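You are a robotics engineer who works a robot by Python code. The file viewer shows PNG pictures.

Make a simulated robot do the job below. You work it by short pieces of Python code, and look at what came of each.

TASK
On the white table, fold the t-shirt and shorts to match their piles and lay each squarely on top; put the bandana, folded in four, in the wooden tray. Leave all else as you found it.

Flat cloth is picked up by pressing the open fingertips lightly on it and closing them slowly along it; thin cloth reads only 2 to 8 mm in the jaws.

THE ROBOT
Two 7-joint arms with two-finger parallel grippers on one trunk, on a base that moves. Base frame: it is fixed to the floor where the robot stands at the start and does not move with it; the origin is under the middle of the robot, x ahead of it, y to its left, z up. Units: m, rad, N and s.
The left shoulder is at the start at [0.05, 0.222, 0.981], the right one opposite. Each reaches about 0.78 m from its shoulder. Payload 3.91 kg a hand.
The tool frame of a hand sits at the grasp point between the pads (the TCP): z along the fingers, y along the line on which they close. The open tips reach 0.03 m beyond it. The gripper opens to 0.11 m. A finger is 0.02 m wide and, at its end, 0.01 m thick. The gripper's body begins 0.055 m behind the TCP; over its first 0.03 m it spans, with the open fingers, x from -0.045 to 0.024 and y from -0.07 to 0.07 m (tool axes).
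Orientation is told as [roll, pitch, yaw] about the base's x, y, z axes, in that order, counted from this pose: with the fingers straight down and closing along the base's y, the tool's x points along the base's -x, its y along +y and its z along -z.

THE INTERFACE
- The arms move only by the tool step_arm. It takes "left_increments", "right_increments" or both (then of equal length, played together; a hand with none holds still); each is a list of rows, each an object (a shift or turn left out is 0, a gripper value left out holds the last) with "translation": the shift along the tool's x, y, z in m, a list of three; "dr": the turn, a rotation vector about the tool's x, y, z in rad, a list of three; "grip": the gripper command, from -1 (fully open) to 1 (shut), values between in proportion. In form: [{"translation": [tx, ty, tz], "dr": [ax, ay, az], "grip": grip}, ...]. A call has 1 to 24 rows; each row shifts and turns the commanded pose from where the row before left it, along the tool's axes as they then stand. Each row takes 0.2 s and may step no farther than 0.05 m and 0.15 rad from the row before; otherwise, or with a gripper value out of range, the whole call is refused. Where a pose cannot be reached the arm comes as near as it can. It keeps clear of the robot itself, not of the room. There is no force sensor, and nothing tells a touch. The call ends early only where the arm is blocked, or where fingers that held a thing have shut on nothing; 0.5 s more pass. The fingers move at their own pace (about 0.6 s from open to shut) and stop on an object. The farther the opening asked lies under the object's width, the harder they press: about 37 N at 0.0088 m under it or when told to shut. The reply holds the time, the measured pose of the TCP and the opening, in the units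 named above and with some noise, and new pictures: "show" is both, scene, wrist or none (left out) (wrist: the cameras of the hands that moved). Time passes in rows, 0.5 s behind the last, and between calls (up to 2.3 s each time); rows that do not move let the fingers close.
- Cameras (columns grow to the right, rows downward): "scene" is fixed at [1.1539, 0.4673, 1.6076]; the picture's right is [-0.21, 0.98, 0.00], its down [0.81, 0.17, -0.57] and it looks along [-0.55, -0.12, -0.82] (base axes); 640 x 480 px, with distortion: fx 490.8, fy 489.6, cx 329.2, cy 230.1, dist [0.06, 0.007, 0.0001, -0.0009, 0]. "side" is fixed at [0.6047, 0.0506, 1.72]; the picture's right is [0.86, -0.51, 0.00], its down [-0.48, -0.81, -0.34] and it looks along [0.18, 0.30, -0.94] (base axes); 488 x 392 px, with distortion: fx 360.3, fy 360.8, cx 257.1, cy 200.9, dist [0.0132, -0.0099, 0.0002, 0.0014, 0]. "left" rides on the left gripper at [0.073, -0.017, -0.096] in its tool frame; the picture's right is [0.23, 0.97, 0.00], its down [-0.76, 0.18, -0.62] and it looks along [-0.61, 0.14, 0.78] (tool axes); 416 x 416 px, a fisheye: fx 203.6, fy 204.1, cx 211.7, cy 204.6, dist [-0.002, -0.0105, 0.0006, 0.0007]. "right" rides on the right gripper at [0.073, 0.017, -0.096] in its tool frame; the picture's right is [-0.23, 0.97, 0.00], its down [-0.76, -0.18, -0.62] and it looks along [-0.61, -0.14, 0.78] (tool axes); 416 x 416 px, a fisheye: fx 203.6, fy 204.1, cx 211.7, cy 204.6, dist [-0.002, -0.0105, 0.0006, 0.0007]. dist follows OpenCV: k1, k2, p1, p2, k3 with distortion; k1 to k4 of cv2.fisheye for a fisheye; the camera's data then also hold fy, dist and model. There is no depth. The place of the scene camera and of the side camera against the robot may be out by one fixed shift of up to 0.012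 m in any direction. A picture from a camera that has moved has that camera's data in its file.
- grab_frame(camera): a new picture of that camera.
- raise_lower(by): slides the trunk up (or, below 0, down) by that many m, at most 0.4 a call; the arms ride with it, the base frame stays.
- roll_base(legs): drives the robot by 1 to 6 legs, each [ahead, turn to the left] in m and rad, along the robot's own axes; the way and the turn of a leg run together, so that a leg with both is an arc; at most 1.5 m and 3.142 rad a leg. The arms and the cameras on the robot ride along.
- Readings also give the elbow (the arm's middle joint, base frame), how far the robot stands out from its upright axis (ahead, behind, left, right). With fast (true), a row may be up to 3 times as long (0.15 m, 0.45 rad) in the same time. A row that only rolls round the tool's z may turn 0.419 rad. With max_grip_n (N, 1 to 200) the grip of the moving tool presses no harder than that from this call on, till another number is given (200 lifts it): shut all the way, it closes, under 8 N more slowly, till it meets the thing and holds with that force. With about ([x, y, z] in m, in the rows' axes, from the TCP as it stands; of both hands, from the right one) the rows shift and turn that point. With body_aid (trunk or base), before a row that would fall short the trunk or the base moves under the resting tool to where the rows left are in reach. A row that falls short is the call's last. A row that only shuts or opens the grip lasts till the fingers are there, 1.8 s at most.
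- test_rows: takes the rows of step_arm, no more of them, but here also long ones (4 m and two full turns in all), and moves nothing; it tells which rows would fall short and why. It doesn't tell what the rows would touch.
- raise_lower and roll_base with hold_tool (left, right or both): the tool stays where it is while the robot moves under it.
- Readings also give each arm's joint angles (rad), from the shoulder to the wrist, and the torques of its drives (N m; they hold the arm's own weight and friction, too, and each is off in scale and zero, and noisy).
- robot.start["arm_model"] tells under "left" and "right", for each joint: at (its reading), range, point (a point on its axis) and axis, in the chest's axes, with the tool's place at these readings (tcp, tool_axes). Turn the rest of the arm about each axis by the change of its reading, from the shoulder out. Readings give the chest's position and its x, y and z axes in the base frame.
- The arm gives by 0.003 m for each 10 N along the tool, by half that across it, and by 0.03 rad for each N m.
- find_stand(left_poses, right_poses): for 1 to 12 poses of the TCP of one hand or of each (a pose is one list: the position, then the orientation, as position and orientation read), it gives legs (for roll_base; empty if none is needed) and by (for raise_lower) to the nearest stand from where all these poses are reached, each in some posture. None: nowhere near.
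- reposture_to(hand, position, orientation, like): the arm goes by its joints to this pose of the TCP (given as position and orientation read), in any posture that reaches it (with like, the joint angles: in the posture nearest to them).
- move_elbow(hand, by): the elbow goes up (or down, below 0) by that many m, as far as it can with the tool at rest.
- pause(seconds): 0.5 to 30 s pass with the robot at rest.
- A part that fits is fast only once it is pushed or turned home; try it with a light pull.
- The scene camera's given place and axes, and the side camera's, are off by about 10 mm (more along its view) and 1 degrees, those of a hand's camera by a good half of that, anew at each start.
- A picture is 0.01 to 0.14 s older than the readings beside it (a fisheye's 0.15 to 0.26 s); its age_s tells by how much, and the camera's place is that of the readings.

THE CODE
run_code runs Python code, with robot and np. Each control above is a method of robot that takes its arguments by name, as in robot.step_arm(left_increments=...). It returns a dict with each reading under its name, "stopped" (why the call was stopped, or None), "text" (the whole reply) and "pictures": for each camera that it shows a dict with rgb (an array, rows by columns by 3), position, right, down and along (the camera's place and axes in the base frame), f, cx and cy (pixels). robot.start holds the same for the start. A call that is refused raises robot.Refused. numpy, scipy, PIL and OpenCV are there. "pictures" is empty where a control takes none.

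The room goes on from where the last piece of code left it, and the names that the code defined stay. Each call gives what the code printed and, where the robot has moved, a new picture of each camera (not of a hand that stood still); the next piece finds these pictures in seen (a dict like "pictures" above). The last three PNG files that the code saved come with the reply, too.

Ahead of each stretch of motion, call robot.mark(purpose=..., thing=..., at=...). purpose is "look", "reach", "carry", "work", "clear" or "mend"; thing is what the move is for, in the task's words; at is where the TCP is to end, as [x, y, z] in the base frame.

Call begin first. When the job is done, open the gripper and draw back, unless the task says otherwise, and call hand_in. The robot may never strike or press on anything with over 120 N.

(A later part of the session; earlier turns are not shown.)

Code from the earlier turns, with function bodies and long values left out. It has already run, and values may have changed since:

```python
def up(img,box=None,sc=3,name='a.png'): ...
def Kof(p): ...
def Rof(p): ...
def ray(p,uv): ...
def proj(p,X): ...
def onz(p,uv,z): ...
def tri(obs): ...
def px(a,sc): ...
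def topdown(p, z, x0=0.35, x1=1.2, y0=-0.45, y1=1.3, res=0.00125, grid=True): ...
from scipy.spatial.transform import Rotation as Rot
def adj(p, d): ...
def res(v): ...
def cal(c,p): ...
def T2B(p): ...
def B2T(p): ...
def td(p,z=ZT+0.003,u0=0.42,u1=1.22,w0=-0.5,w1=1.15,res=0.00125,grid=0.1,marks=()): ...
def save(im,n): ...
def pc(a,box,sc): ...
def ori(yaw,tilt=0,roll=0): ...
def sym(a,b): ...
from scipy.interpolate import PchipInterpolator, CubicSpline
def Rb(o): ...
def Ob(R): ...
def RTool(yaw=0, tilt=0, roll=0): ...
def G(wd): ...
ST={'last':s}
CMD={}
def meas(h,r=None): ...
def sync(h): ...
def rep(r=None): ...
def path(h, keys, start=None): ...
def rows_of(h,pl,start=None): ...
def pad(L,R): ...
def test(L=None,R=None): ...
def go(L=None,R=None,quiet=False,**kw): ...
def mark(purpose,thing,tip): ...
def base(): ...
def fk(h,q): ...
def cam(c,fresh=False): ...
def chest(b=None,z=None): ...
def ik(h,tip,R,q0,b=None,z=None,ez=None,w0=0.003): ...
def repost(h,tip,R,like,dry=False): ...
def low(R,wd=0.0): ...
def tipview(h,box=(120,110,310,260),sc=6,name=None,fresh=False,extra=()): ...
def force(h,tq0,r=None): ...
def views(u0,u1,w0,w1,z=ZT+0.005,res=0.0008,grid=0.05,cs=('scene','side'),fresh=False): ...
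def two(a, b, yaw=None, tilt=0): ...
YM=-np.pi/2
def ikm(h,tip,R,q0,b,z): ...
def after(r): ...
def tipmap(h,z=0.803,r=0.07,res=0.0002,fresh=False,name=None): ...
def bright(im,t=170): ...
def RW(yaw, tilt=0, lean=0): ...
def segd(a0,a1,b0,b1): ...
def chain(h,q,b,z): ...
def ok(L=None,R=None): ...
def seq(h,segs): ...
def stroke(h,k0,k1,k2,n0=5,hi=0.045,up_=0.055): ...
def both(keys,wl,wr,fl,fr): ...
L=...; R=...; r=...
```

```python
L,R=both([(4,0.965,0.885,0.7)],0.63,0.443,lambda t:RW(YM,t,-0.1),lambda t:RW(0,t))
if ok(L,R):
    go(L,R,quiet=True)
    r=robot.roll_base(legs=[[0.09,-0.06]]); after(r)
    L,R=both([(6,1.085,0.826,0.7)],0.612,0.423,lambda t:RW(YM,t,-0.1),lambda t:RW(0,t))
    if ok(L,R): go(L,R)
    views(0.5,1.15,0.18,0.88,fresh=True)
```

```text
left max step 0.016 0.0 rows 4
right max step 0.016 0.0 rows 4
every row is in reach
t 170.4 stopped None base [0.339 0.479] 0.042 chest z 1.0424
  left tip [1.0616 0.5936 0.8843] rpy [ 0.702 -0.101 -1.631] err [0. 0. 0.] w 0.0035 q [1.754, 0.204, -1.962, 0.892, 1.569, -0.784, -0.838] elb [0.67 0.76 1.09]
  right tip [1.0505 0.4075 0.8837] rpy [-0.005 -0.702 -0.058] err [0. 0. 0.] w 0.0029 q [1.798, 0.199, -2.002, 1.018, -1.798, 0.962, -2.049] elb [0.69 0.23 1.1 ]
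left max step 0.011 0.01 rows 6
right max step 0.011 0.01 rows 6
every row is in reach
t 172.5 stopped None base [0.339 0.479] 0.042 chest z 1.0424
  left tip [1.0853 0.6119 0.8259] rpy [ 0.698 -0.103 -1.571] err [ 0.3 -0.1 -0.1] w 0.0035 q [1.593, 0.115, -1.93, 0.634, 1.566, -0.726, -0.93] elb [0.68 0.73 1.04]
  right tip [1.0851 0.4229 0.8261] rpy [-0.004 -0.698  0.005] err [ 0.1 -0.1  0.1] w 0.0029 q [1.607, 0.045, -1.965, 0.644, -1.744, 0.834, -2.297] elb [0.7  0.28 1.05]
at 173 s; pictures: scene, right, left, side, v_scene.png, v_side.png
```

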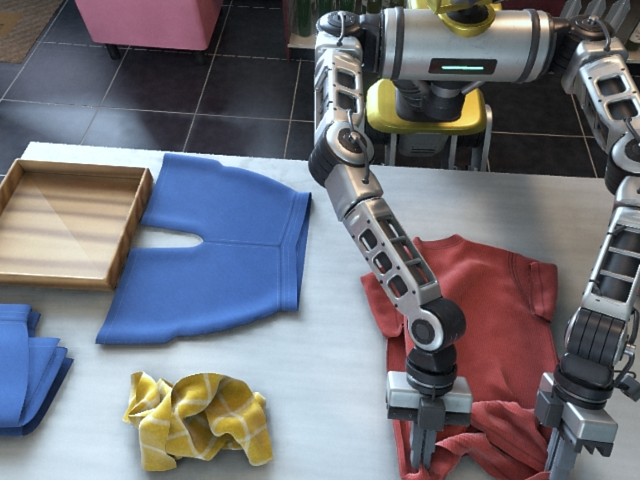

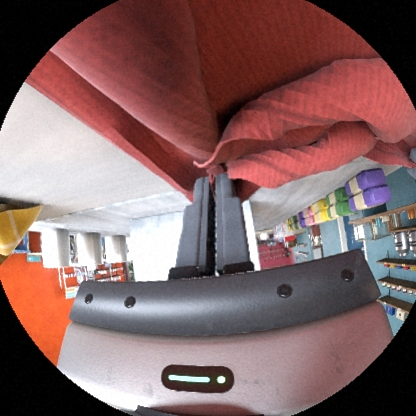

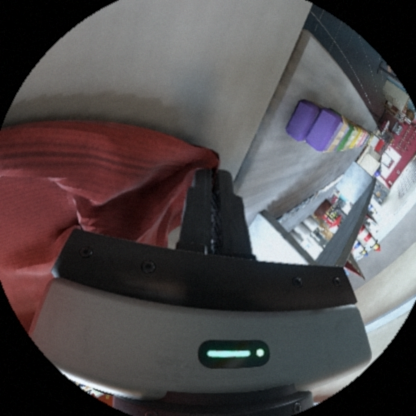

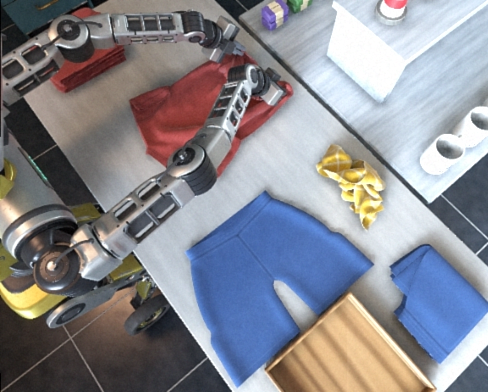

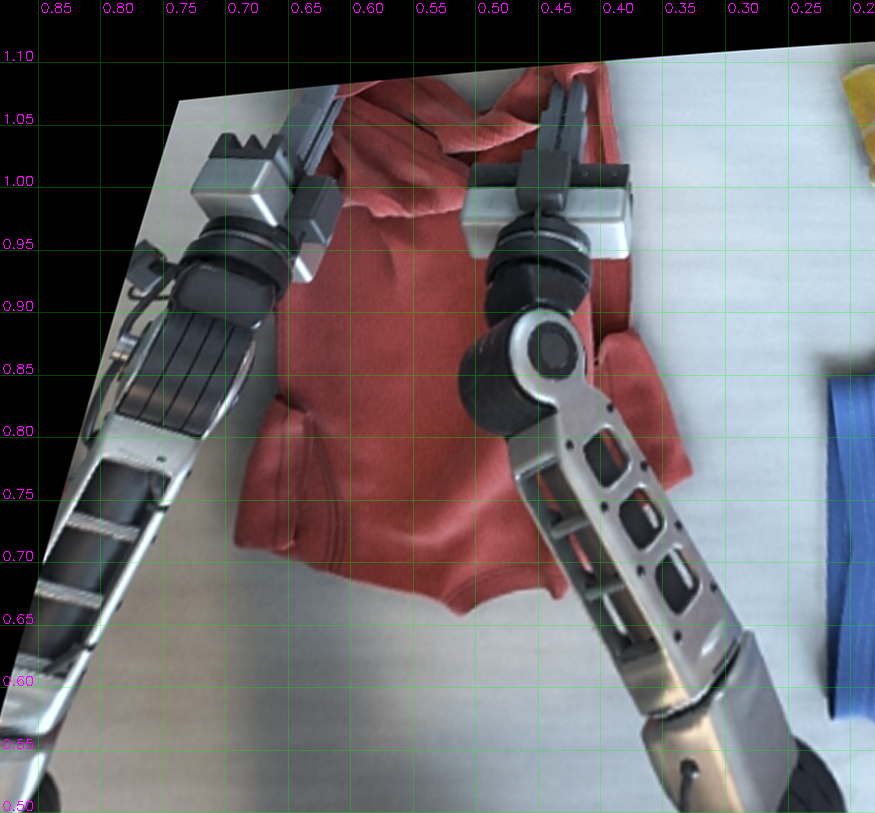

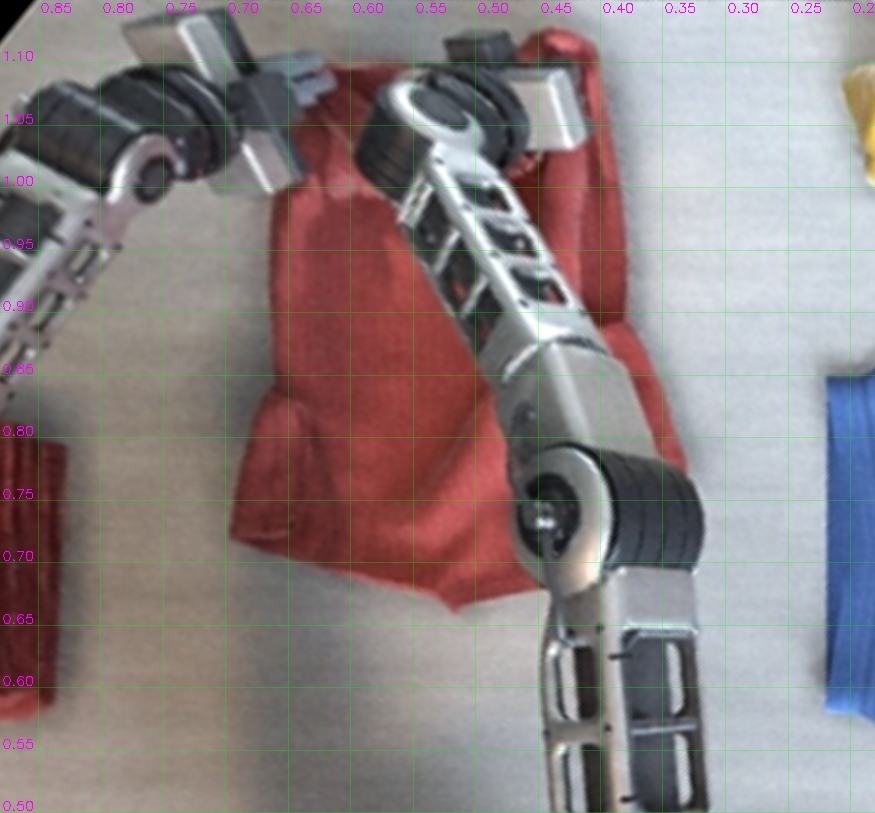

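```python
L=path('left',[(2,(1.085,0.612,0.833),None,0.025),(5,(1.06,0.625,0.89),RW(YM,0.6,-0.1)),(16,(0.76,0.77,0.93),RW(-0.3,0.05,0),0.04)])
R=path('right',[(2,(1.085,0.423,0.826),None,0.03),(5,(1.06,0.41,0.89),RW(0,0.6)),(16,(0.76,0.23,0.93),RW(0,0.05),0.04)])
if ok(L,R):
    go(L,R); views(0.55,1.15,0.2,0.82,fresh=True,res=0.0006)
```

```text
left max step 0.044 0.122 rows 16
right max step 0.047 0.05 rows 16
every row is in reach
t 176.4 stopped None base [0.339 0.479] 0.042 chest z 1.0433
  left tip [0.7595 0.7698 0.93  ] rpy [ 0.014 -0.054 -0.301] err [-0.5 -0.2  0. ] w 0.0405 q [2.241, 0.977, -2.07, 1.841, 1.899, -1.508, 0.426] elb [0.52 0.95 1.15]
  right tip [0.7595 0.2305 0.9307] rpy [-0.002 -0.056  0.003] err [-0.5  0.5  0.7] w 0.0389 q [2.128, 1.054, -1.883, 1.944, -1.302, 1.607, -2.243] elb [0.55 0.02 1.12]
at 176 s; pictures: scene, right, left, side, v_scene.png, v_side.png
```

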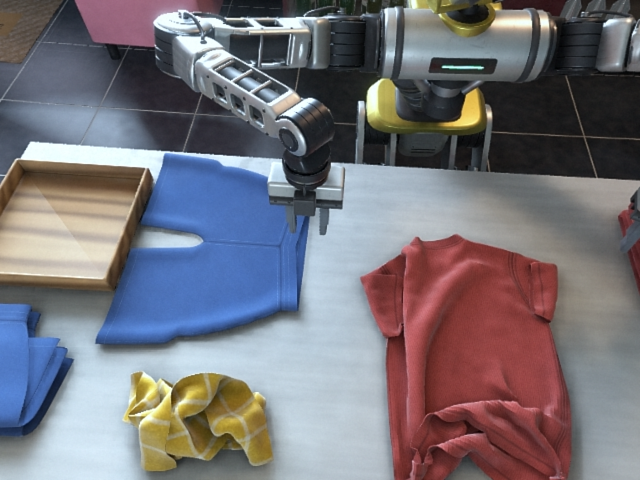

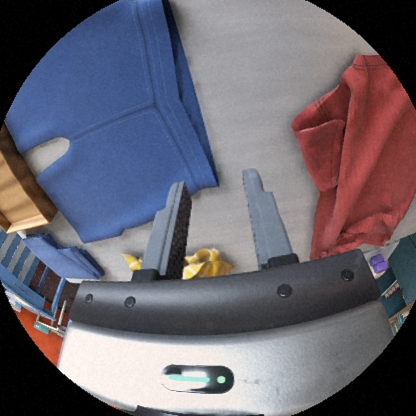

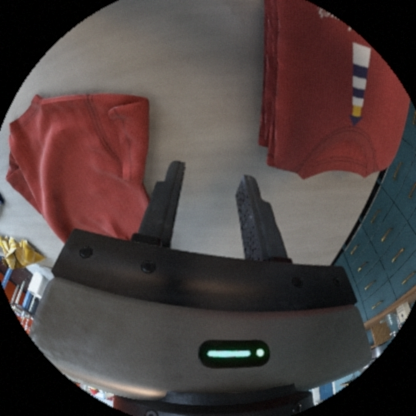

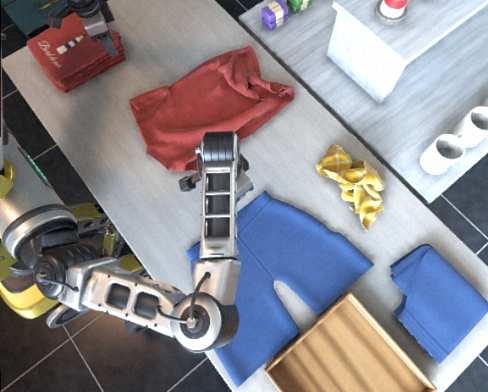

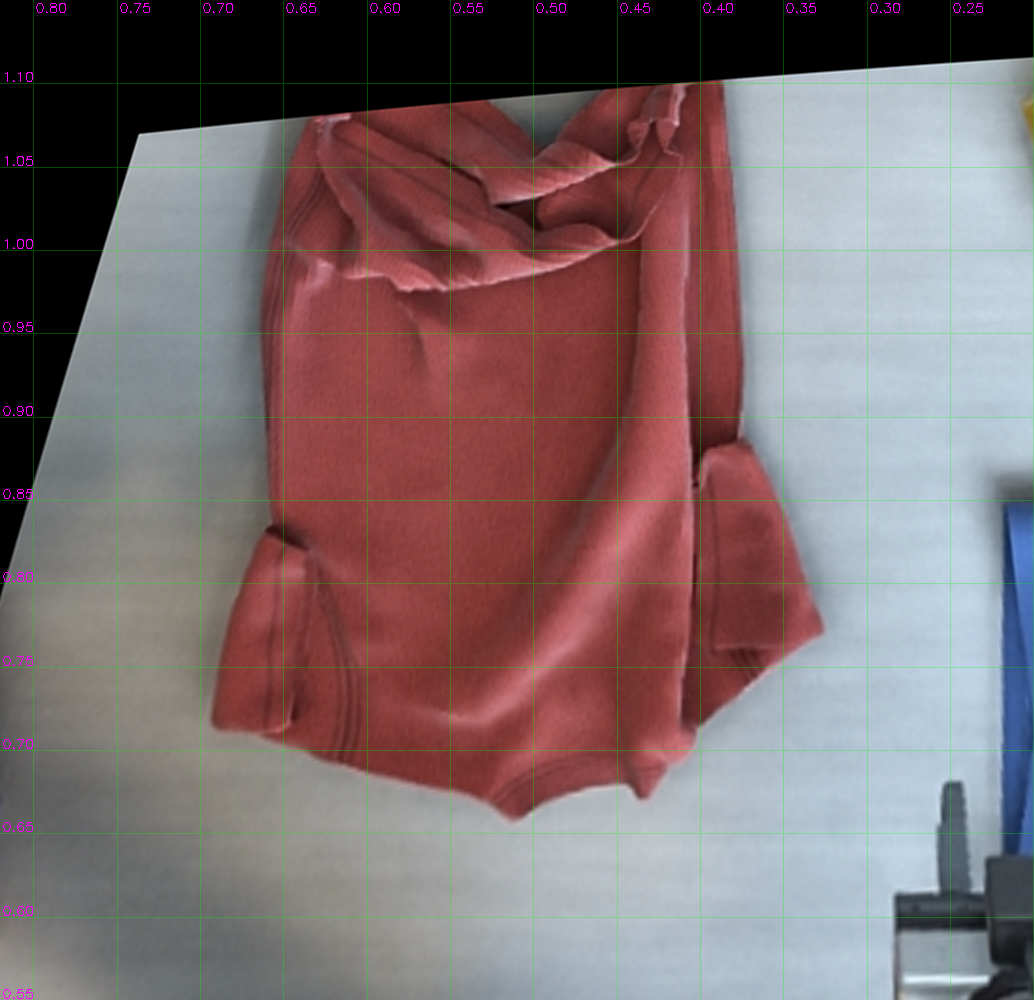

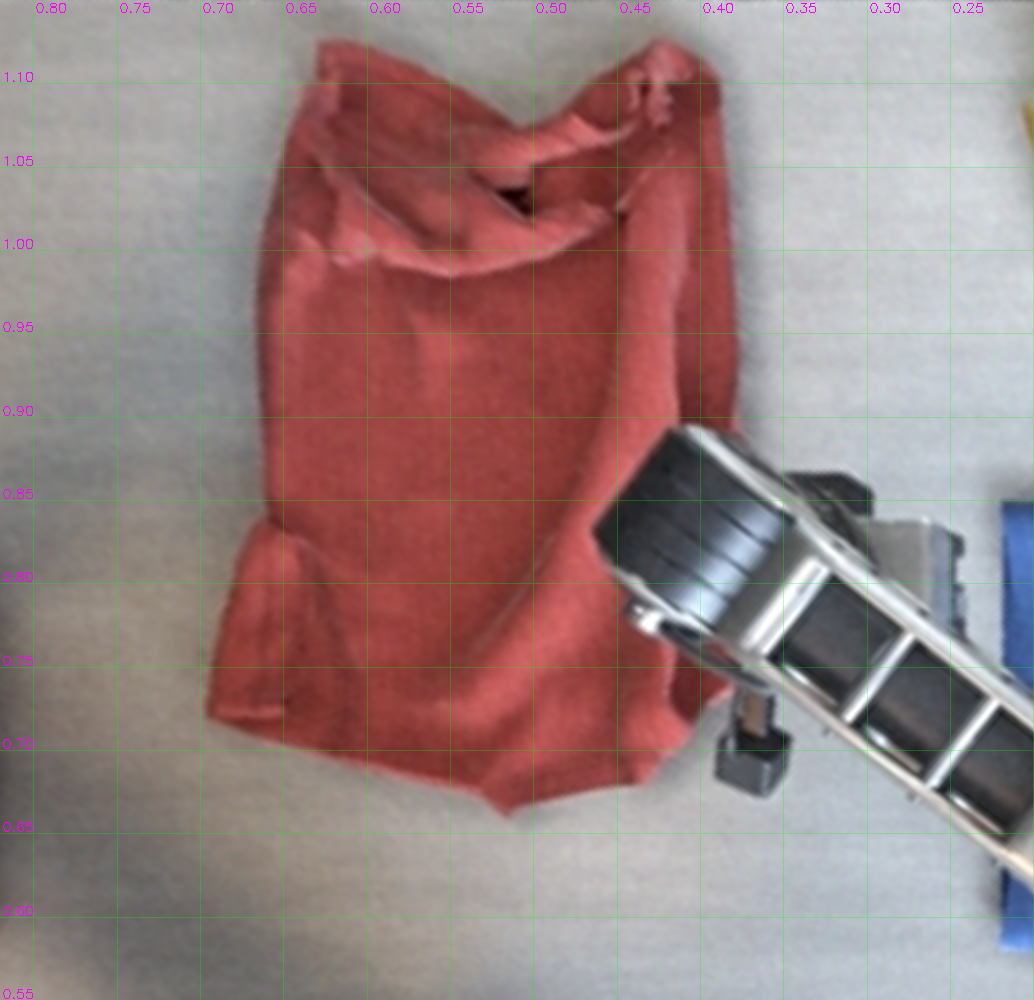

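```python
mark('mend','t-shirt',(0.635,0.78,0.803))
V=RW(0,0); Vb=RW(0,-0.12)
L=seq('left',[[(6,(0.745,0.665,0.85),V,0.004),(9,(0.745,0.658,0.8025))],[(1,None),(8,(0.66,0.715,0.803),Vb),(13,(0.635,0.765,0.803))]])
R=seq('right',[[(6,(0.785,0.37,0.85),V,0.004),(9,(0.785,0.381,0.8025))],[(1,None),(8,(0.67,0.325,0.803),Vb),(13,(0.64,0.268,0.803))]])
if ok(L,R):
    go(L,R); views(0.45,1.1,0.15,0.88,fresh=True,res=0.0007)
```

```text
left max step 0.029 0.051 rows 22
right max step 0.038 0.017 rows 22
every row is in reach
t 181.2 stopped None base [0.339 0.479] 0.042 chest z 1.0417
  left tip [0.6344 0.7641 0.8034] rpy [0.    0.115 0.001] err [-0.6 -0.9  0.4] w 0.0041 q [2.025, 1.218, -2.157, 2.265, 1.682, -1.421, 0.937] elb [0.48 0.98 1.08]
  right tip [0.64   0.2695 0.8041] rpy [ 0.003  0.113 -0.001] err [0.  1.5 1.1] w 0.0036 q [1.923, 1.105, -2.04, 2.346, -1.456, 1.388, -1.918] elb [0.56 0.01 1.08]
at 182 s; pictures: scene, right, left, side, v_scene.png, v_side.png
```

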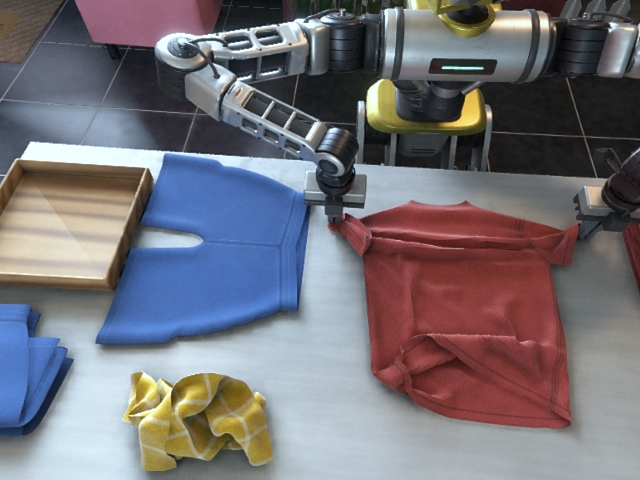

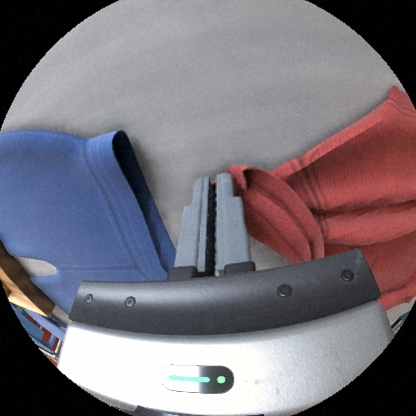

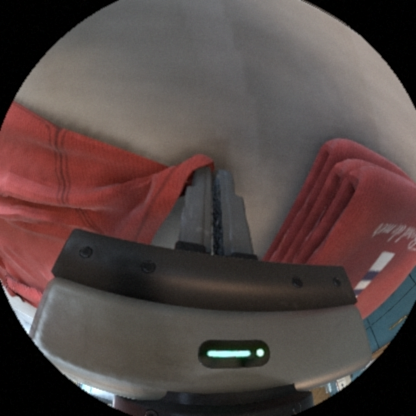

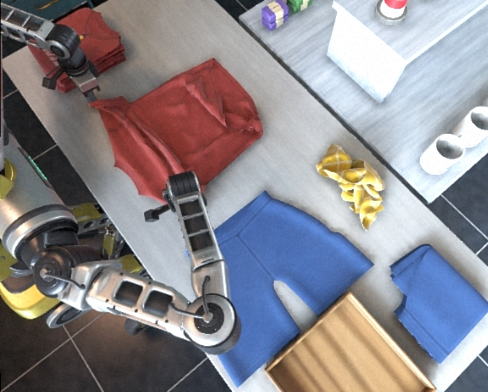

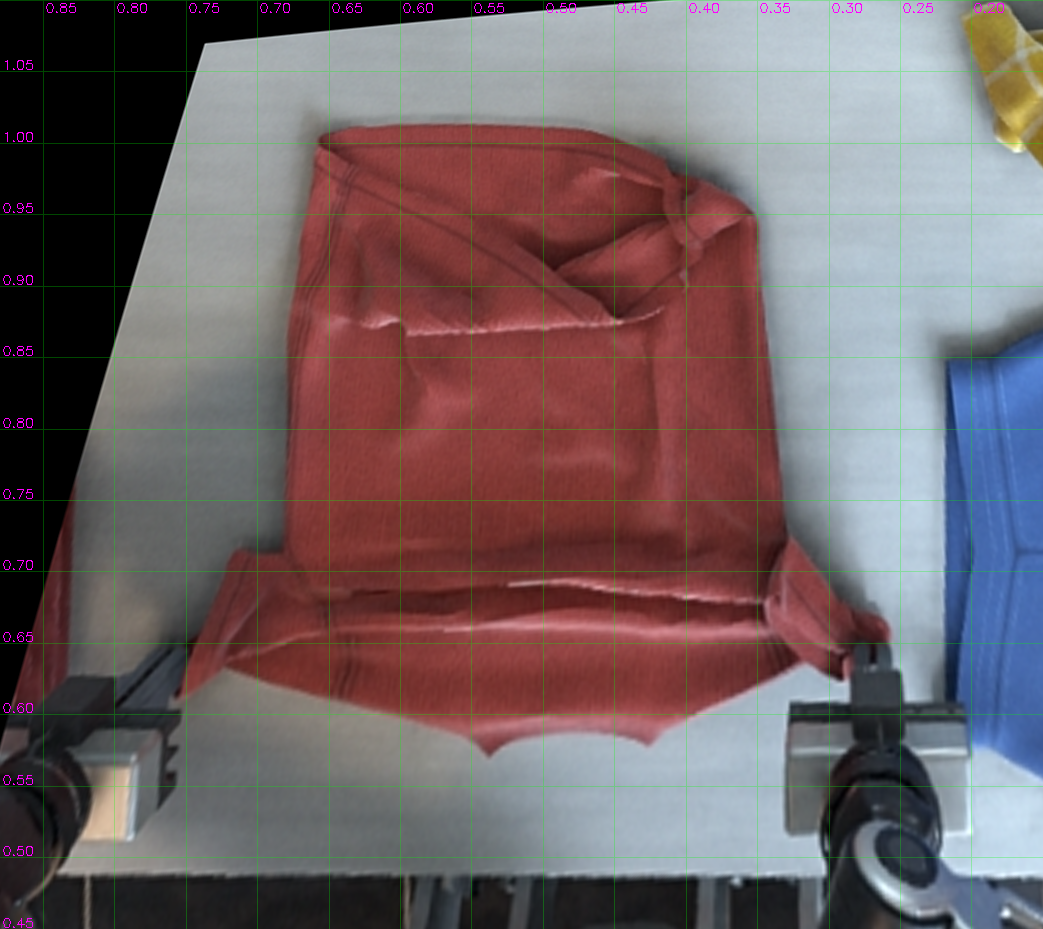

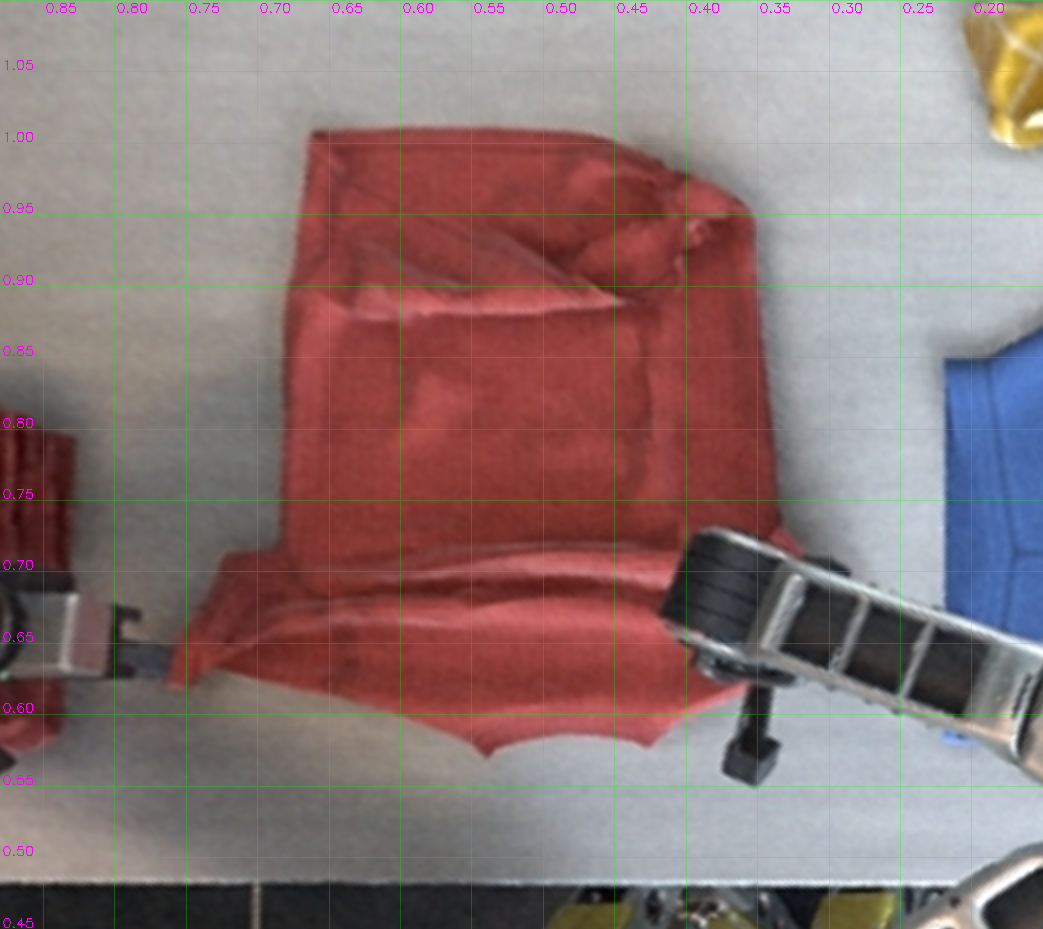

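```python
mark('mend','t-shirt',(0.99,0.635,0.805))
L=path('left',[(3,(0.645,0.76,0.86)),(14,(0.99,0.635,0.87),RW(0,0.4),0.045)])
R=path('right',[(3,(0.65,0.272,0.86)),(14,(0.96,0.385,0.87),RW(0,0.35),0.06)])
if ok(L,R):
    go(L,R)
    tipmap('left',z=0.808,r=0.13,res=0.0003,fresh=True); tipmap('right',z=0.812,r=0.13,res=0.0003,fresh=True)
    up(bright(robot.grab_frame(camera='right')['pictures']['right']['rgb'][20:250,110:340]),sc=4.5,name='a.png')
```

```text
too fast left [(0.025, 0.0), (0.022, 0.0), (0.012, 0.0), (0.008, 0.047), (0.013, 0.047), (0.018, 0.047), (0.023, 0.047), (0.028, 0.047), (0.033, 0.047), (0.038, 0.047), (0.042, 0.047), (0.046, 0.047), (0.05, 0.047), (0.054, 0.047)]
at 182 s; pictures: none, as the robot has not moved
```

```python
from scipy.interpolate import CubicHermiteSpline
def path(h,keys,start=None):
    p0,R_,g0=start or CMD[h]; t=[0];Pp=[p0];Rs=[R_];gs=[g0]
    for k in keys:
        t.append(k[0]);Pp.append(Pp[-1] if k[1] is None else np.array(k[1],float)); Rs.append(Rs[-1] if len(k)<3 or k[2] is None else k[2]); gs.append(gs[-1] if len(k)<4 or k[3] is None else k[3])
    n=np.arange(1,t[-1]+1); t=np.array(t,float); Pp=np.array(Pp)
    if len(t)>2:
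        d=PchipInterpolator(t,Pp).derivative()(t); d[0]=0.8*(Pp[1]-Pp[0])/(t[1]-t[0]); d[-1]=0.7*(Pp[-1]-Pp[-2])/(t[-1]-t[-2])
        P=CubicHermiteSpline(t,Pp,d)(n)
    else: P=Pp[0]+np.outer(n/t[-1],Pp[1]-Pp[0])
    out=[]
    for i,ni in enumerate(n):
        j=min(np.searchsorted(t,ni)-1,len(t)-2); a=(ni-t[j])/(t[j+1]-t[j])
        R=Rs[j]@Rot.from_rotvec(a*Rot.from_matrix(Rs[j].T@Rs[j+1]).as_rotvec()).as_matrix()
        out.append((P[i],R,gs[j]+a*(gs[j+1]-gs[j])))
    return out
L=path('left',[(3,(0.645,0.76,0.86)),(15,(0.99,0.635,0.87),RW(0,0.4),0.045)])
R=path('right',[(3,(0.65,0.272,0.86)),(15,(0.96,0.385,0.87),RW(0,0.35),0.06)])
if ok(L,R):
    go(L,R)
    tipmap('left',z=0.808,r=0.13,res=0.0003,fresh=True); tipmap('right',z=0.812,r=0.13,res=0.0003,fresh=True)
    up(bright(robot.grab_frame(camera='right')['pictures']['right']['rgb'][20:250,110:340]),sc=4.5,name='a.png')
```

```text
left max step 0.038 0.043 rows 15
right max step 0.034 0.039 rows 15
every row is in reach
t 185.2 stopped None base [0.339 0.479] 0.042 chest z 1.0426
  left tip [0.9897 0.6355 0.8698] rpy [-0.005 -0.396  0.003] err [-0.3  0.5 -0.2] w 0.0449 q [1.808, 0.305, -1.939, 1.038, 1.669, -1.124, 0.7] elb [0.66 0.79 1.1 ]
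  right tip [0.9601 0.3862 0.8699] rpy [-0.002 -0.349 -0.002] err [ 0.1  1.2 -0.1] w 0.0603 q [1.833, 0.367, -1.906, 1.237, -1.539, 1.211, -2.218] elb [0.68 0.18 1.11]
at 185 s; pictures: scene, right, left, side, m_left.png, m_right.png, a.png
```

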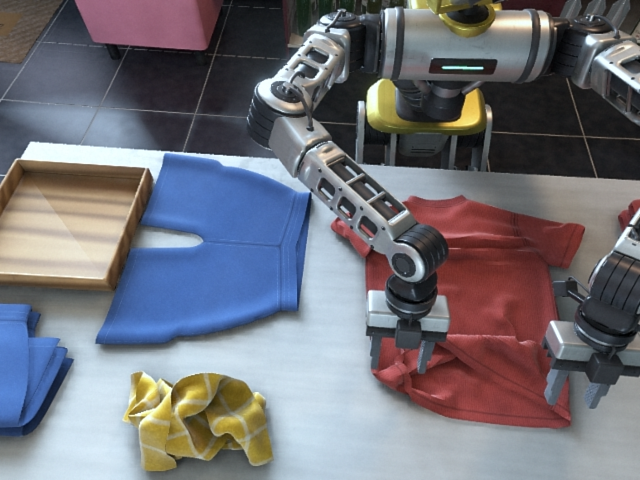

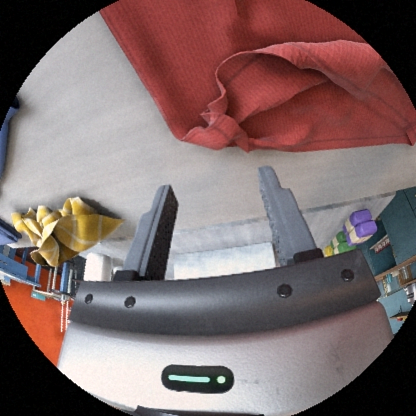

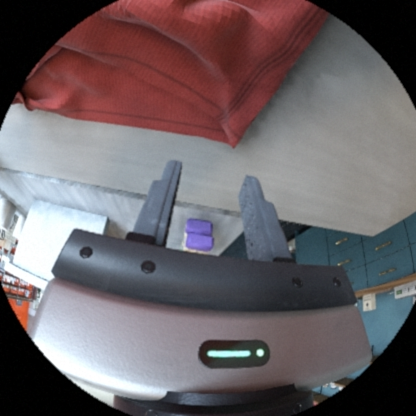

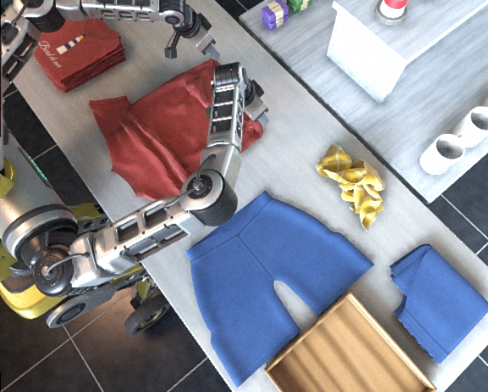

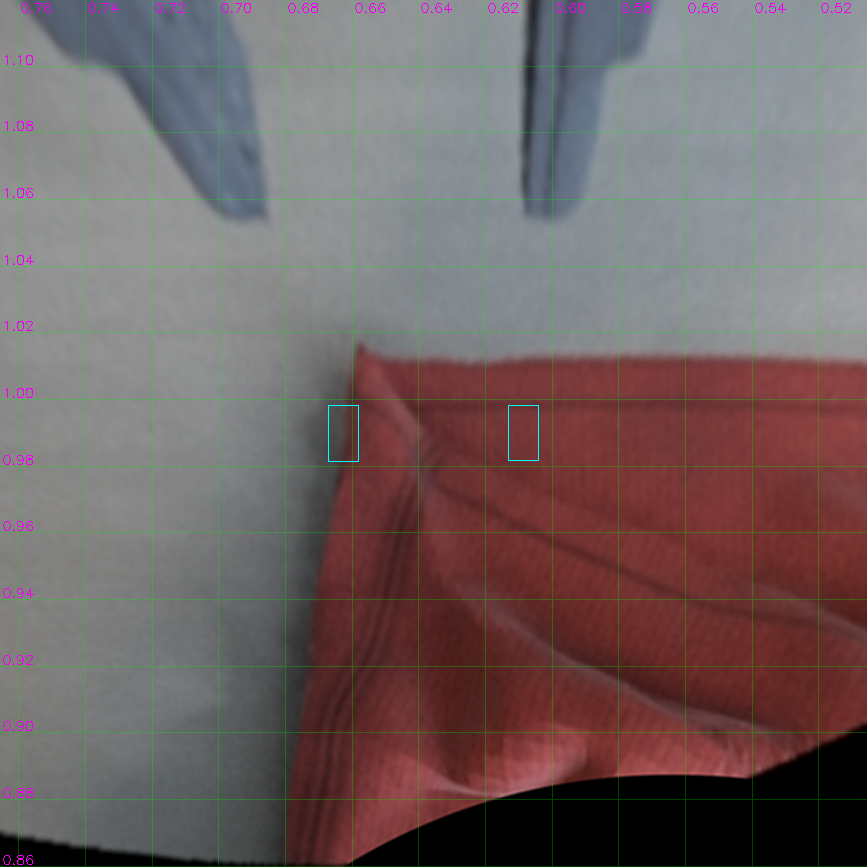

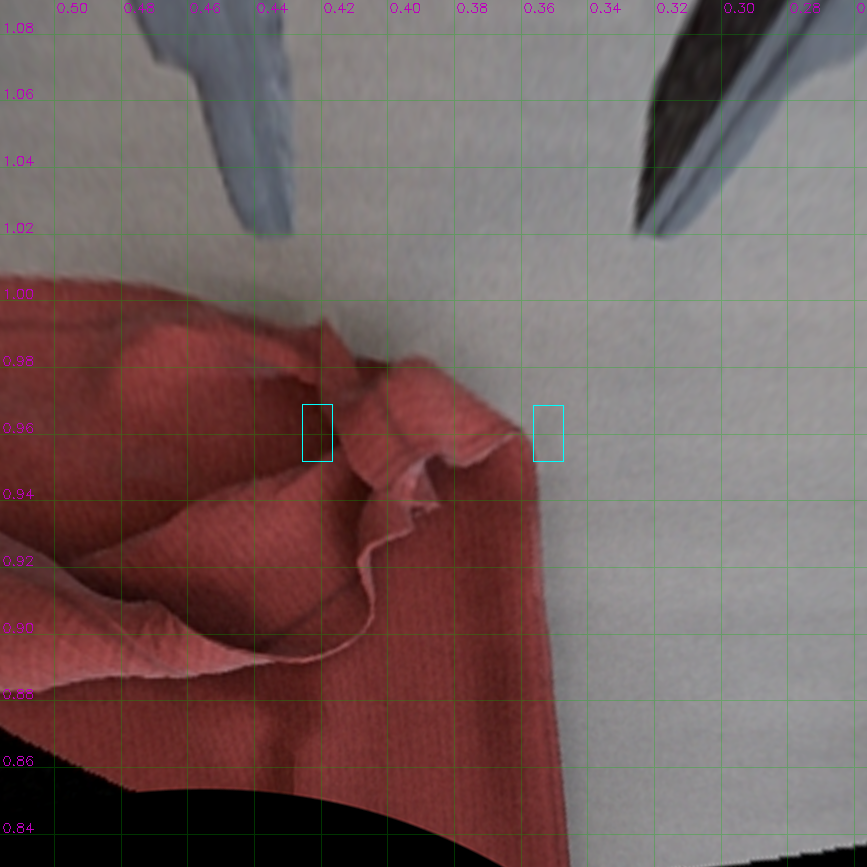

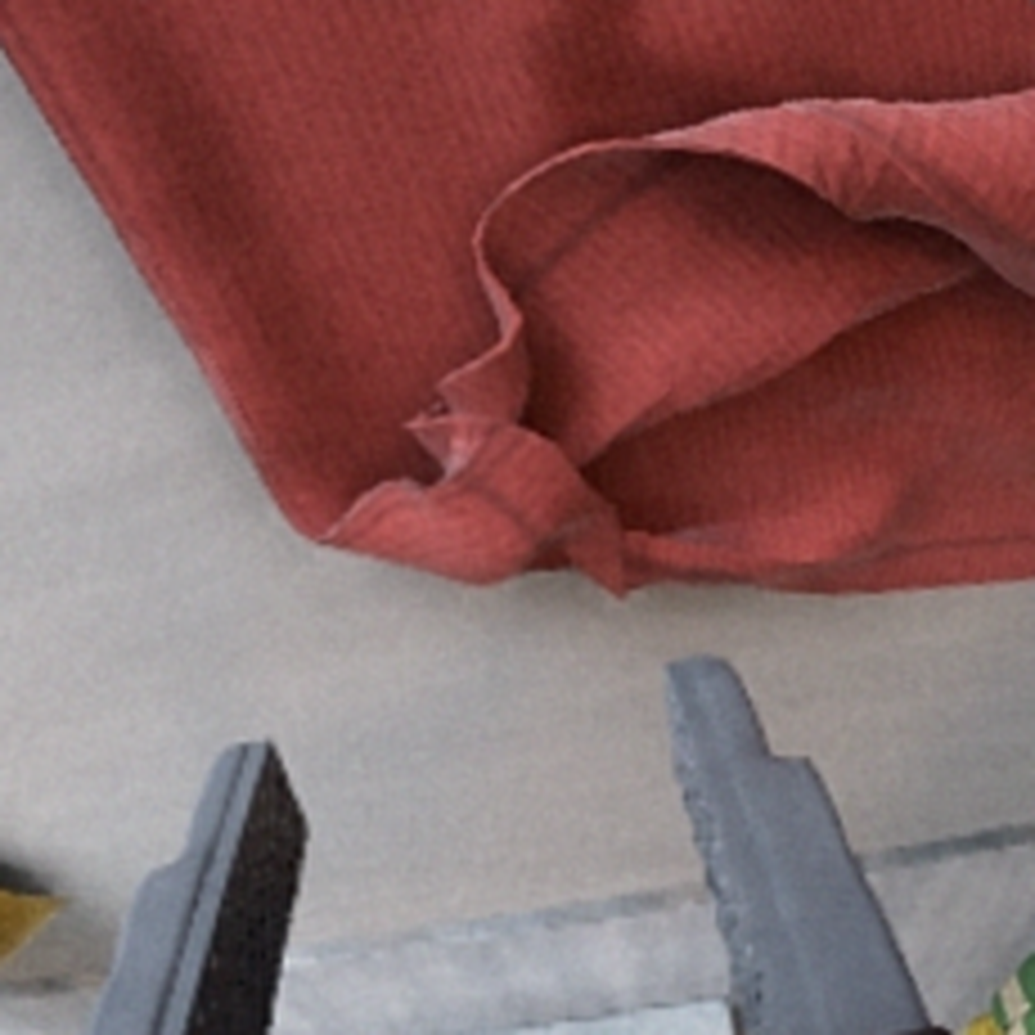

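```python
RLc=RW(0,0.3); RRc=RW(0,0.2)
L=seq('left',[[(3,(0.991,0.641,0.83),RLc,0.034),(6,(0.991,0.641,0.8025+low(RLc)))],[(1,None),(6,None,None,0.010),(7,None,None,0.0),(8,None)]])
R=seq('right',[[(3,(0.942,0.388,0.845),RRc,0.036),(6,(0.941,0.388,0.8075+low(RRc)))],[(1,None),(6,None,None,0.010),(7,None,None,0.0),(8,None)]])
if ok(L,R):
    r=go(L,R)
    if min(r['left_gripper_width'],r['right_gripper_width'])>0.0012:
        L=path('left',[(3,(0.985,0.645,0.86)),(10,(0.92,0.672,0.99),RW(0,0.3))])
        R=path('right',[(3,(0.945,0.38,0.86)),(10,(0.92,0.358,0.99),RW(0,0.3))])
        if ok(L,R): go(L,R)
```

```text
left max step 0.015 0.033 rows 14
right max step 0.013 0.05 rows 14
every row is in reach
t 189.7 stopped None base [0.339 0.479] 0.042 chest z 1.0426
  left tip [0.9904 0.6408 0.8065] rpy [-0.004 -0.304  0.005] err [-0.6 -0.2  1. ] w 0.0031 q [1.667, 0.25, -1.916, 0.881, 1.681, -1.127, 0.604] elb [0.67 0.77 1.06]
  right tip [0.9408 0.3883 0.8101] rpy [-0.002 -0.201 -0.002] err [-0.2  0.3  0.6] w 0.0036 q [1.721, 0.33, -1.908, 1.161, -1.48, 1.236, -2.272] elb [0.69 0.19 1.08]
left max step 0.024 0.0 rows 10
right max step 0.021 0.014 rows 10
every row is in reach
t 192.1 stopped None base [0.339 0.479] 0.042 chest z 1.0423
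  left tip [0.919  0.6706 0.9914] rpy [-0.004 -0.3    0.003] err [-1.  -1.4  1.4] w 0.0032 q [2.054, 0.483, -1.845, 1.243, 1.798, -1.438, 0.682] elb [0.62 0.84 1.16]
  right tip [0.9195 0.36   0.9913] rpy [ 0.002 -0.3   -0.002] err [-0.5  2.   1.3] w 0.0038 q [2.049, 0.461, -1.81, 1.302, -1.382, 1.471, -2.286] elb [0.65 0.16 1.16]
at 192 s; pictures: scene, right, left, side
```

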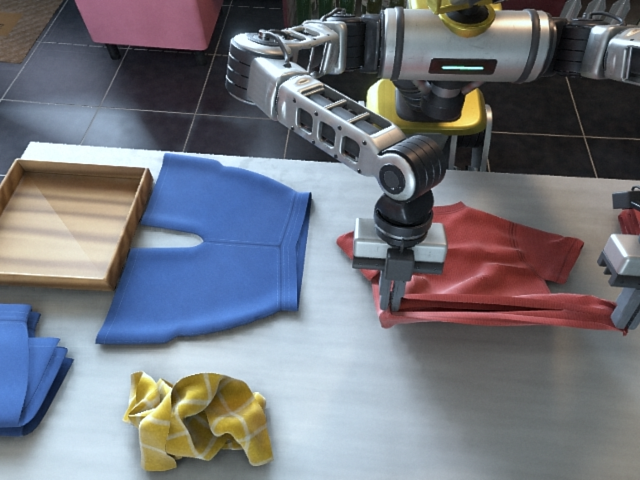

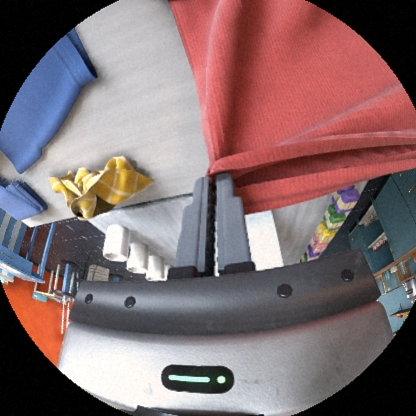

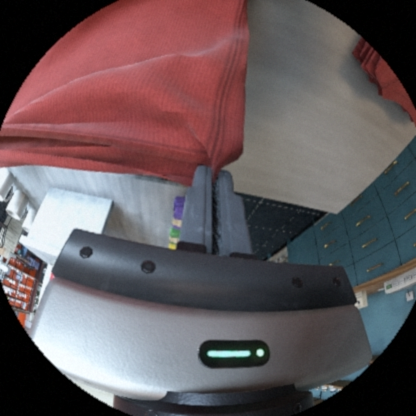

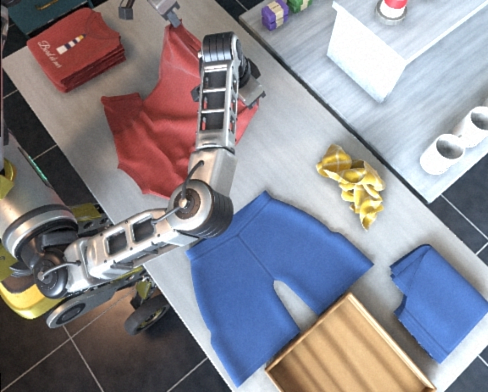

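```python
views(0.45,1.0,0.15,0.88,fresh=True,res=0.0007)
up(bright(robot.grab_frame(camera='right')['pictures']['right']['rgb'][0:250,110:416]),sc=3.5,name='a.png')
```

```text
at 193 s; pictures: v_scene.png, v_side.png, a.png
```

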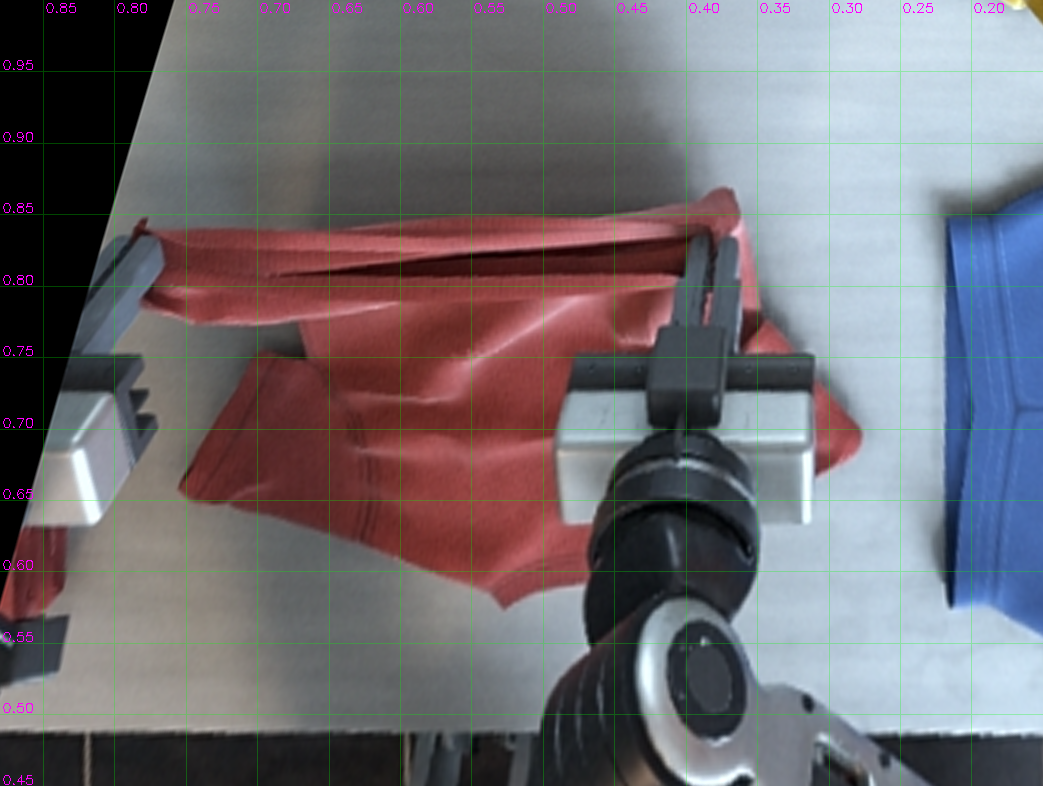

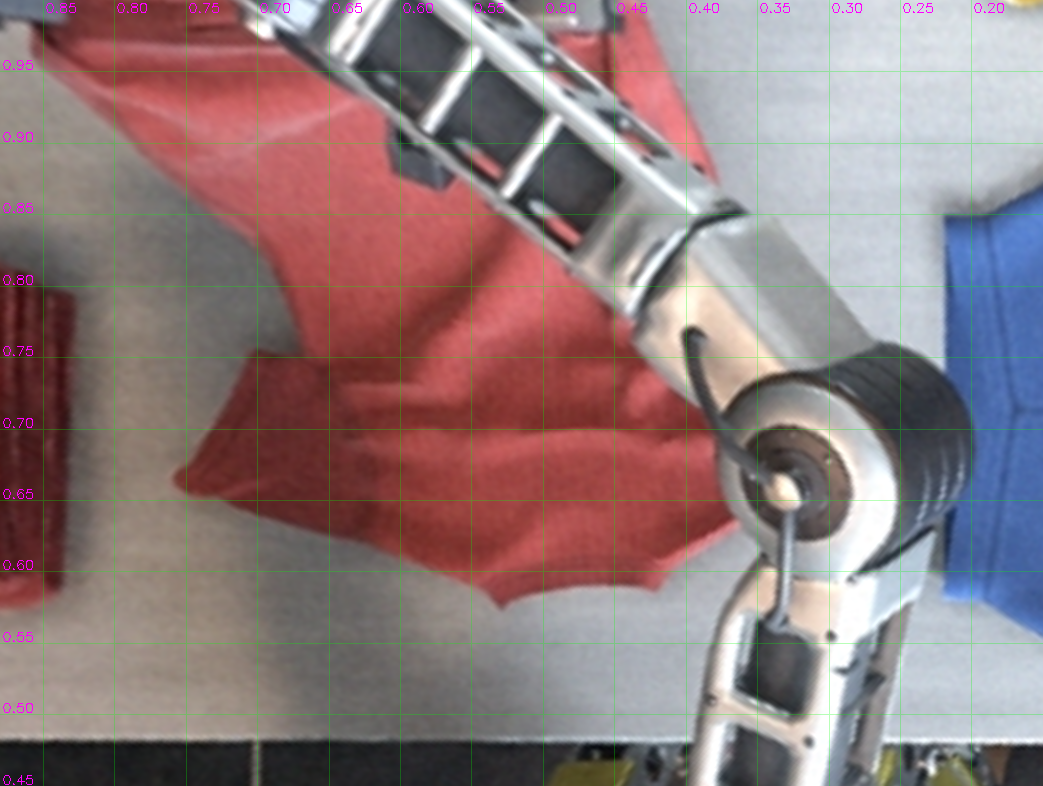

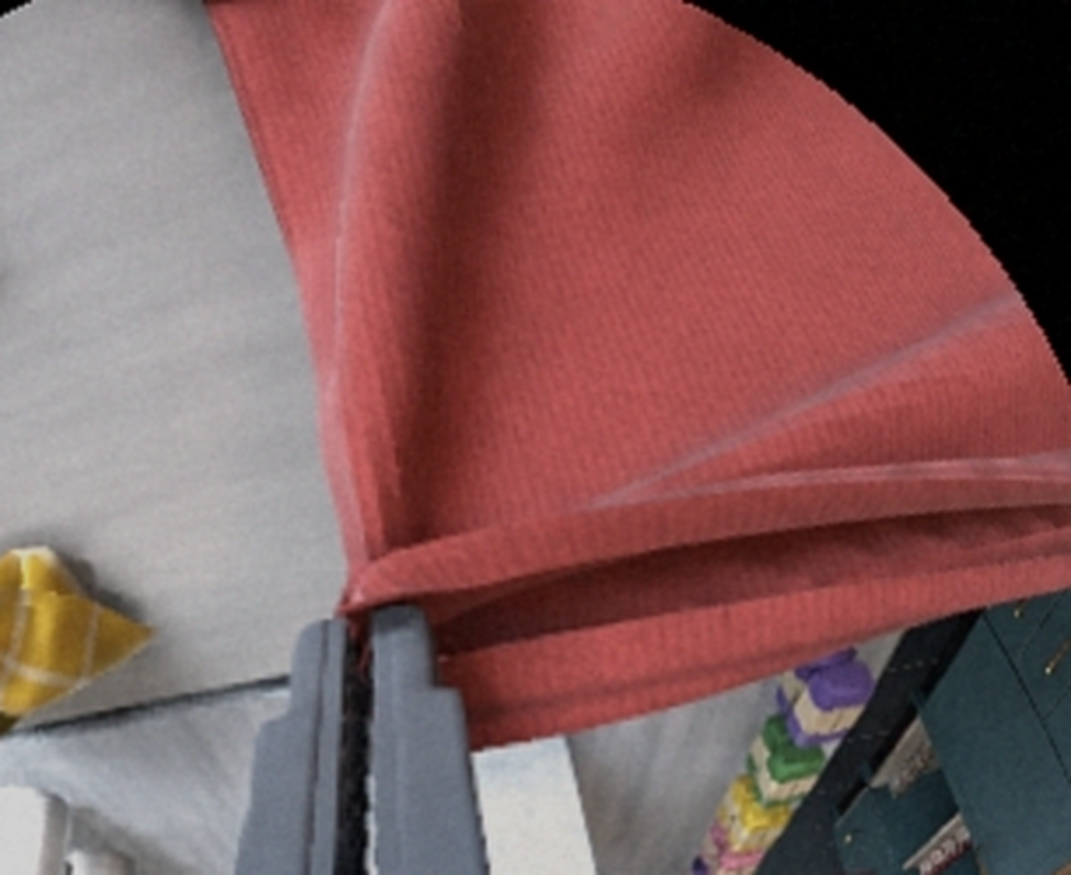

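```python
Rt=RW(0,0.55); z0=0.803+low(Rt)
L=seq('left',[[(5,(1.0,0.65,0.90),RW(0,0.45)),(10,(1.062,0.642,z0+0.004),Rt),(11,(1.062,0.642,z0))],[(5,(1.062,0.657,z0-0.001),None,0.04)],[(3,(1.05,0.657,0.86))]])
R=seq('right',[[(5,(1.0,0.345,0.90),RW(0,0.45)),(10,(1.062,0.337,z0+0.004),Rt),(11,(1.062,0.337,z0))],[(5,(1.062,0.322,z0-0.001),None,0.04)],[(3,(1.05,0.322,0.86))]])
if ok(L,R):
    go(L,R,quiet=True)
    L=path('left',[(11,(0.72,0.70,0.90),RW(0,0.0),0.02)]); R=path('right',[(11,(0.72,0.26,0.90),RW(0,0.0),0.02)])
    if ok(L,R): go(L,R)
    views(0.5,1.12,0.15,0.85,fresh=True,res=0.0007)
```

```text
left max step 0.027 0.03 rows 19
right max step 0.027 0.03 rows 19
every row is in reach
left max step 0.029 0.05 rows 11
right max step 0.03 0.05 rows 11
every row is in reach
t 200.1 stopped None base [0.339 0.479] 0.042 chest z 1.0426
  left tip [0.7192 0.7    0.9   ] rpy [ 0.002 -0.005  0.001] err [-0.8 -0.   0. ] w 0.0213 q [2.126, 0.89, -1.967, 2.023, 1.892, -1.47, 1.004] elb [0.55 0.93 1.14]
  right tip [0.7199 0.262  0.9003] rpy [-0.002 -0.005  0.001] err [-0.1  2.   0.3] w 0.0202 q [2.108, 1.033, -1.92, 2.098, -1.285, 1.541, -2.086] elb [0.56 0.02 1.12]
at 200 s; pictures: scene, right, left, side, v_scene.png, v_side.png
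```

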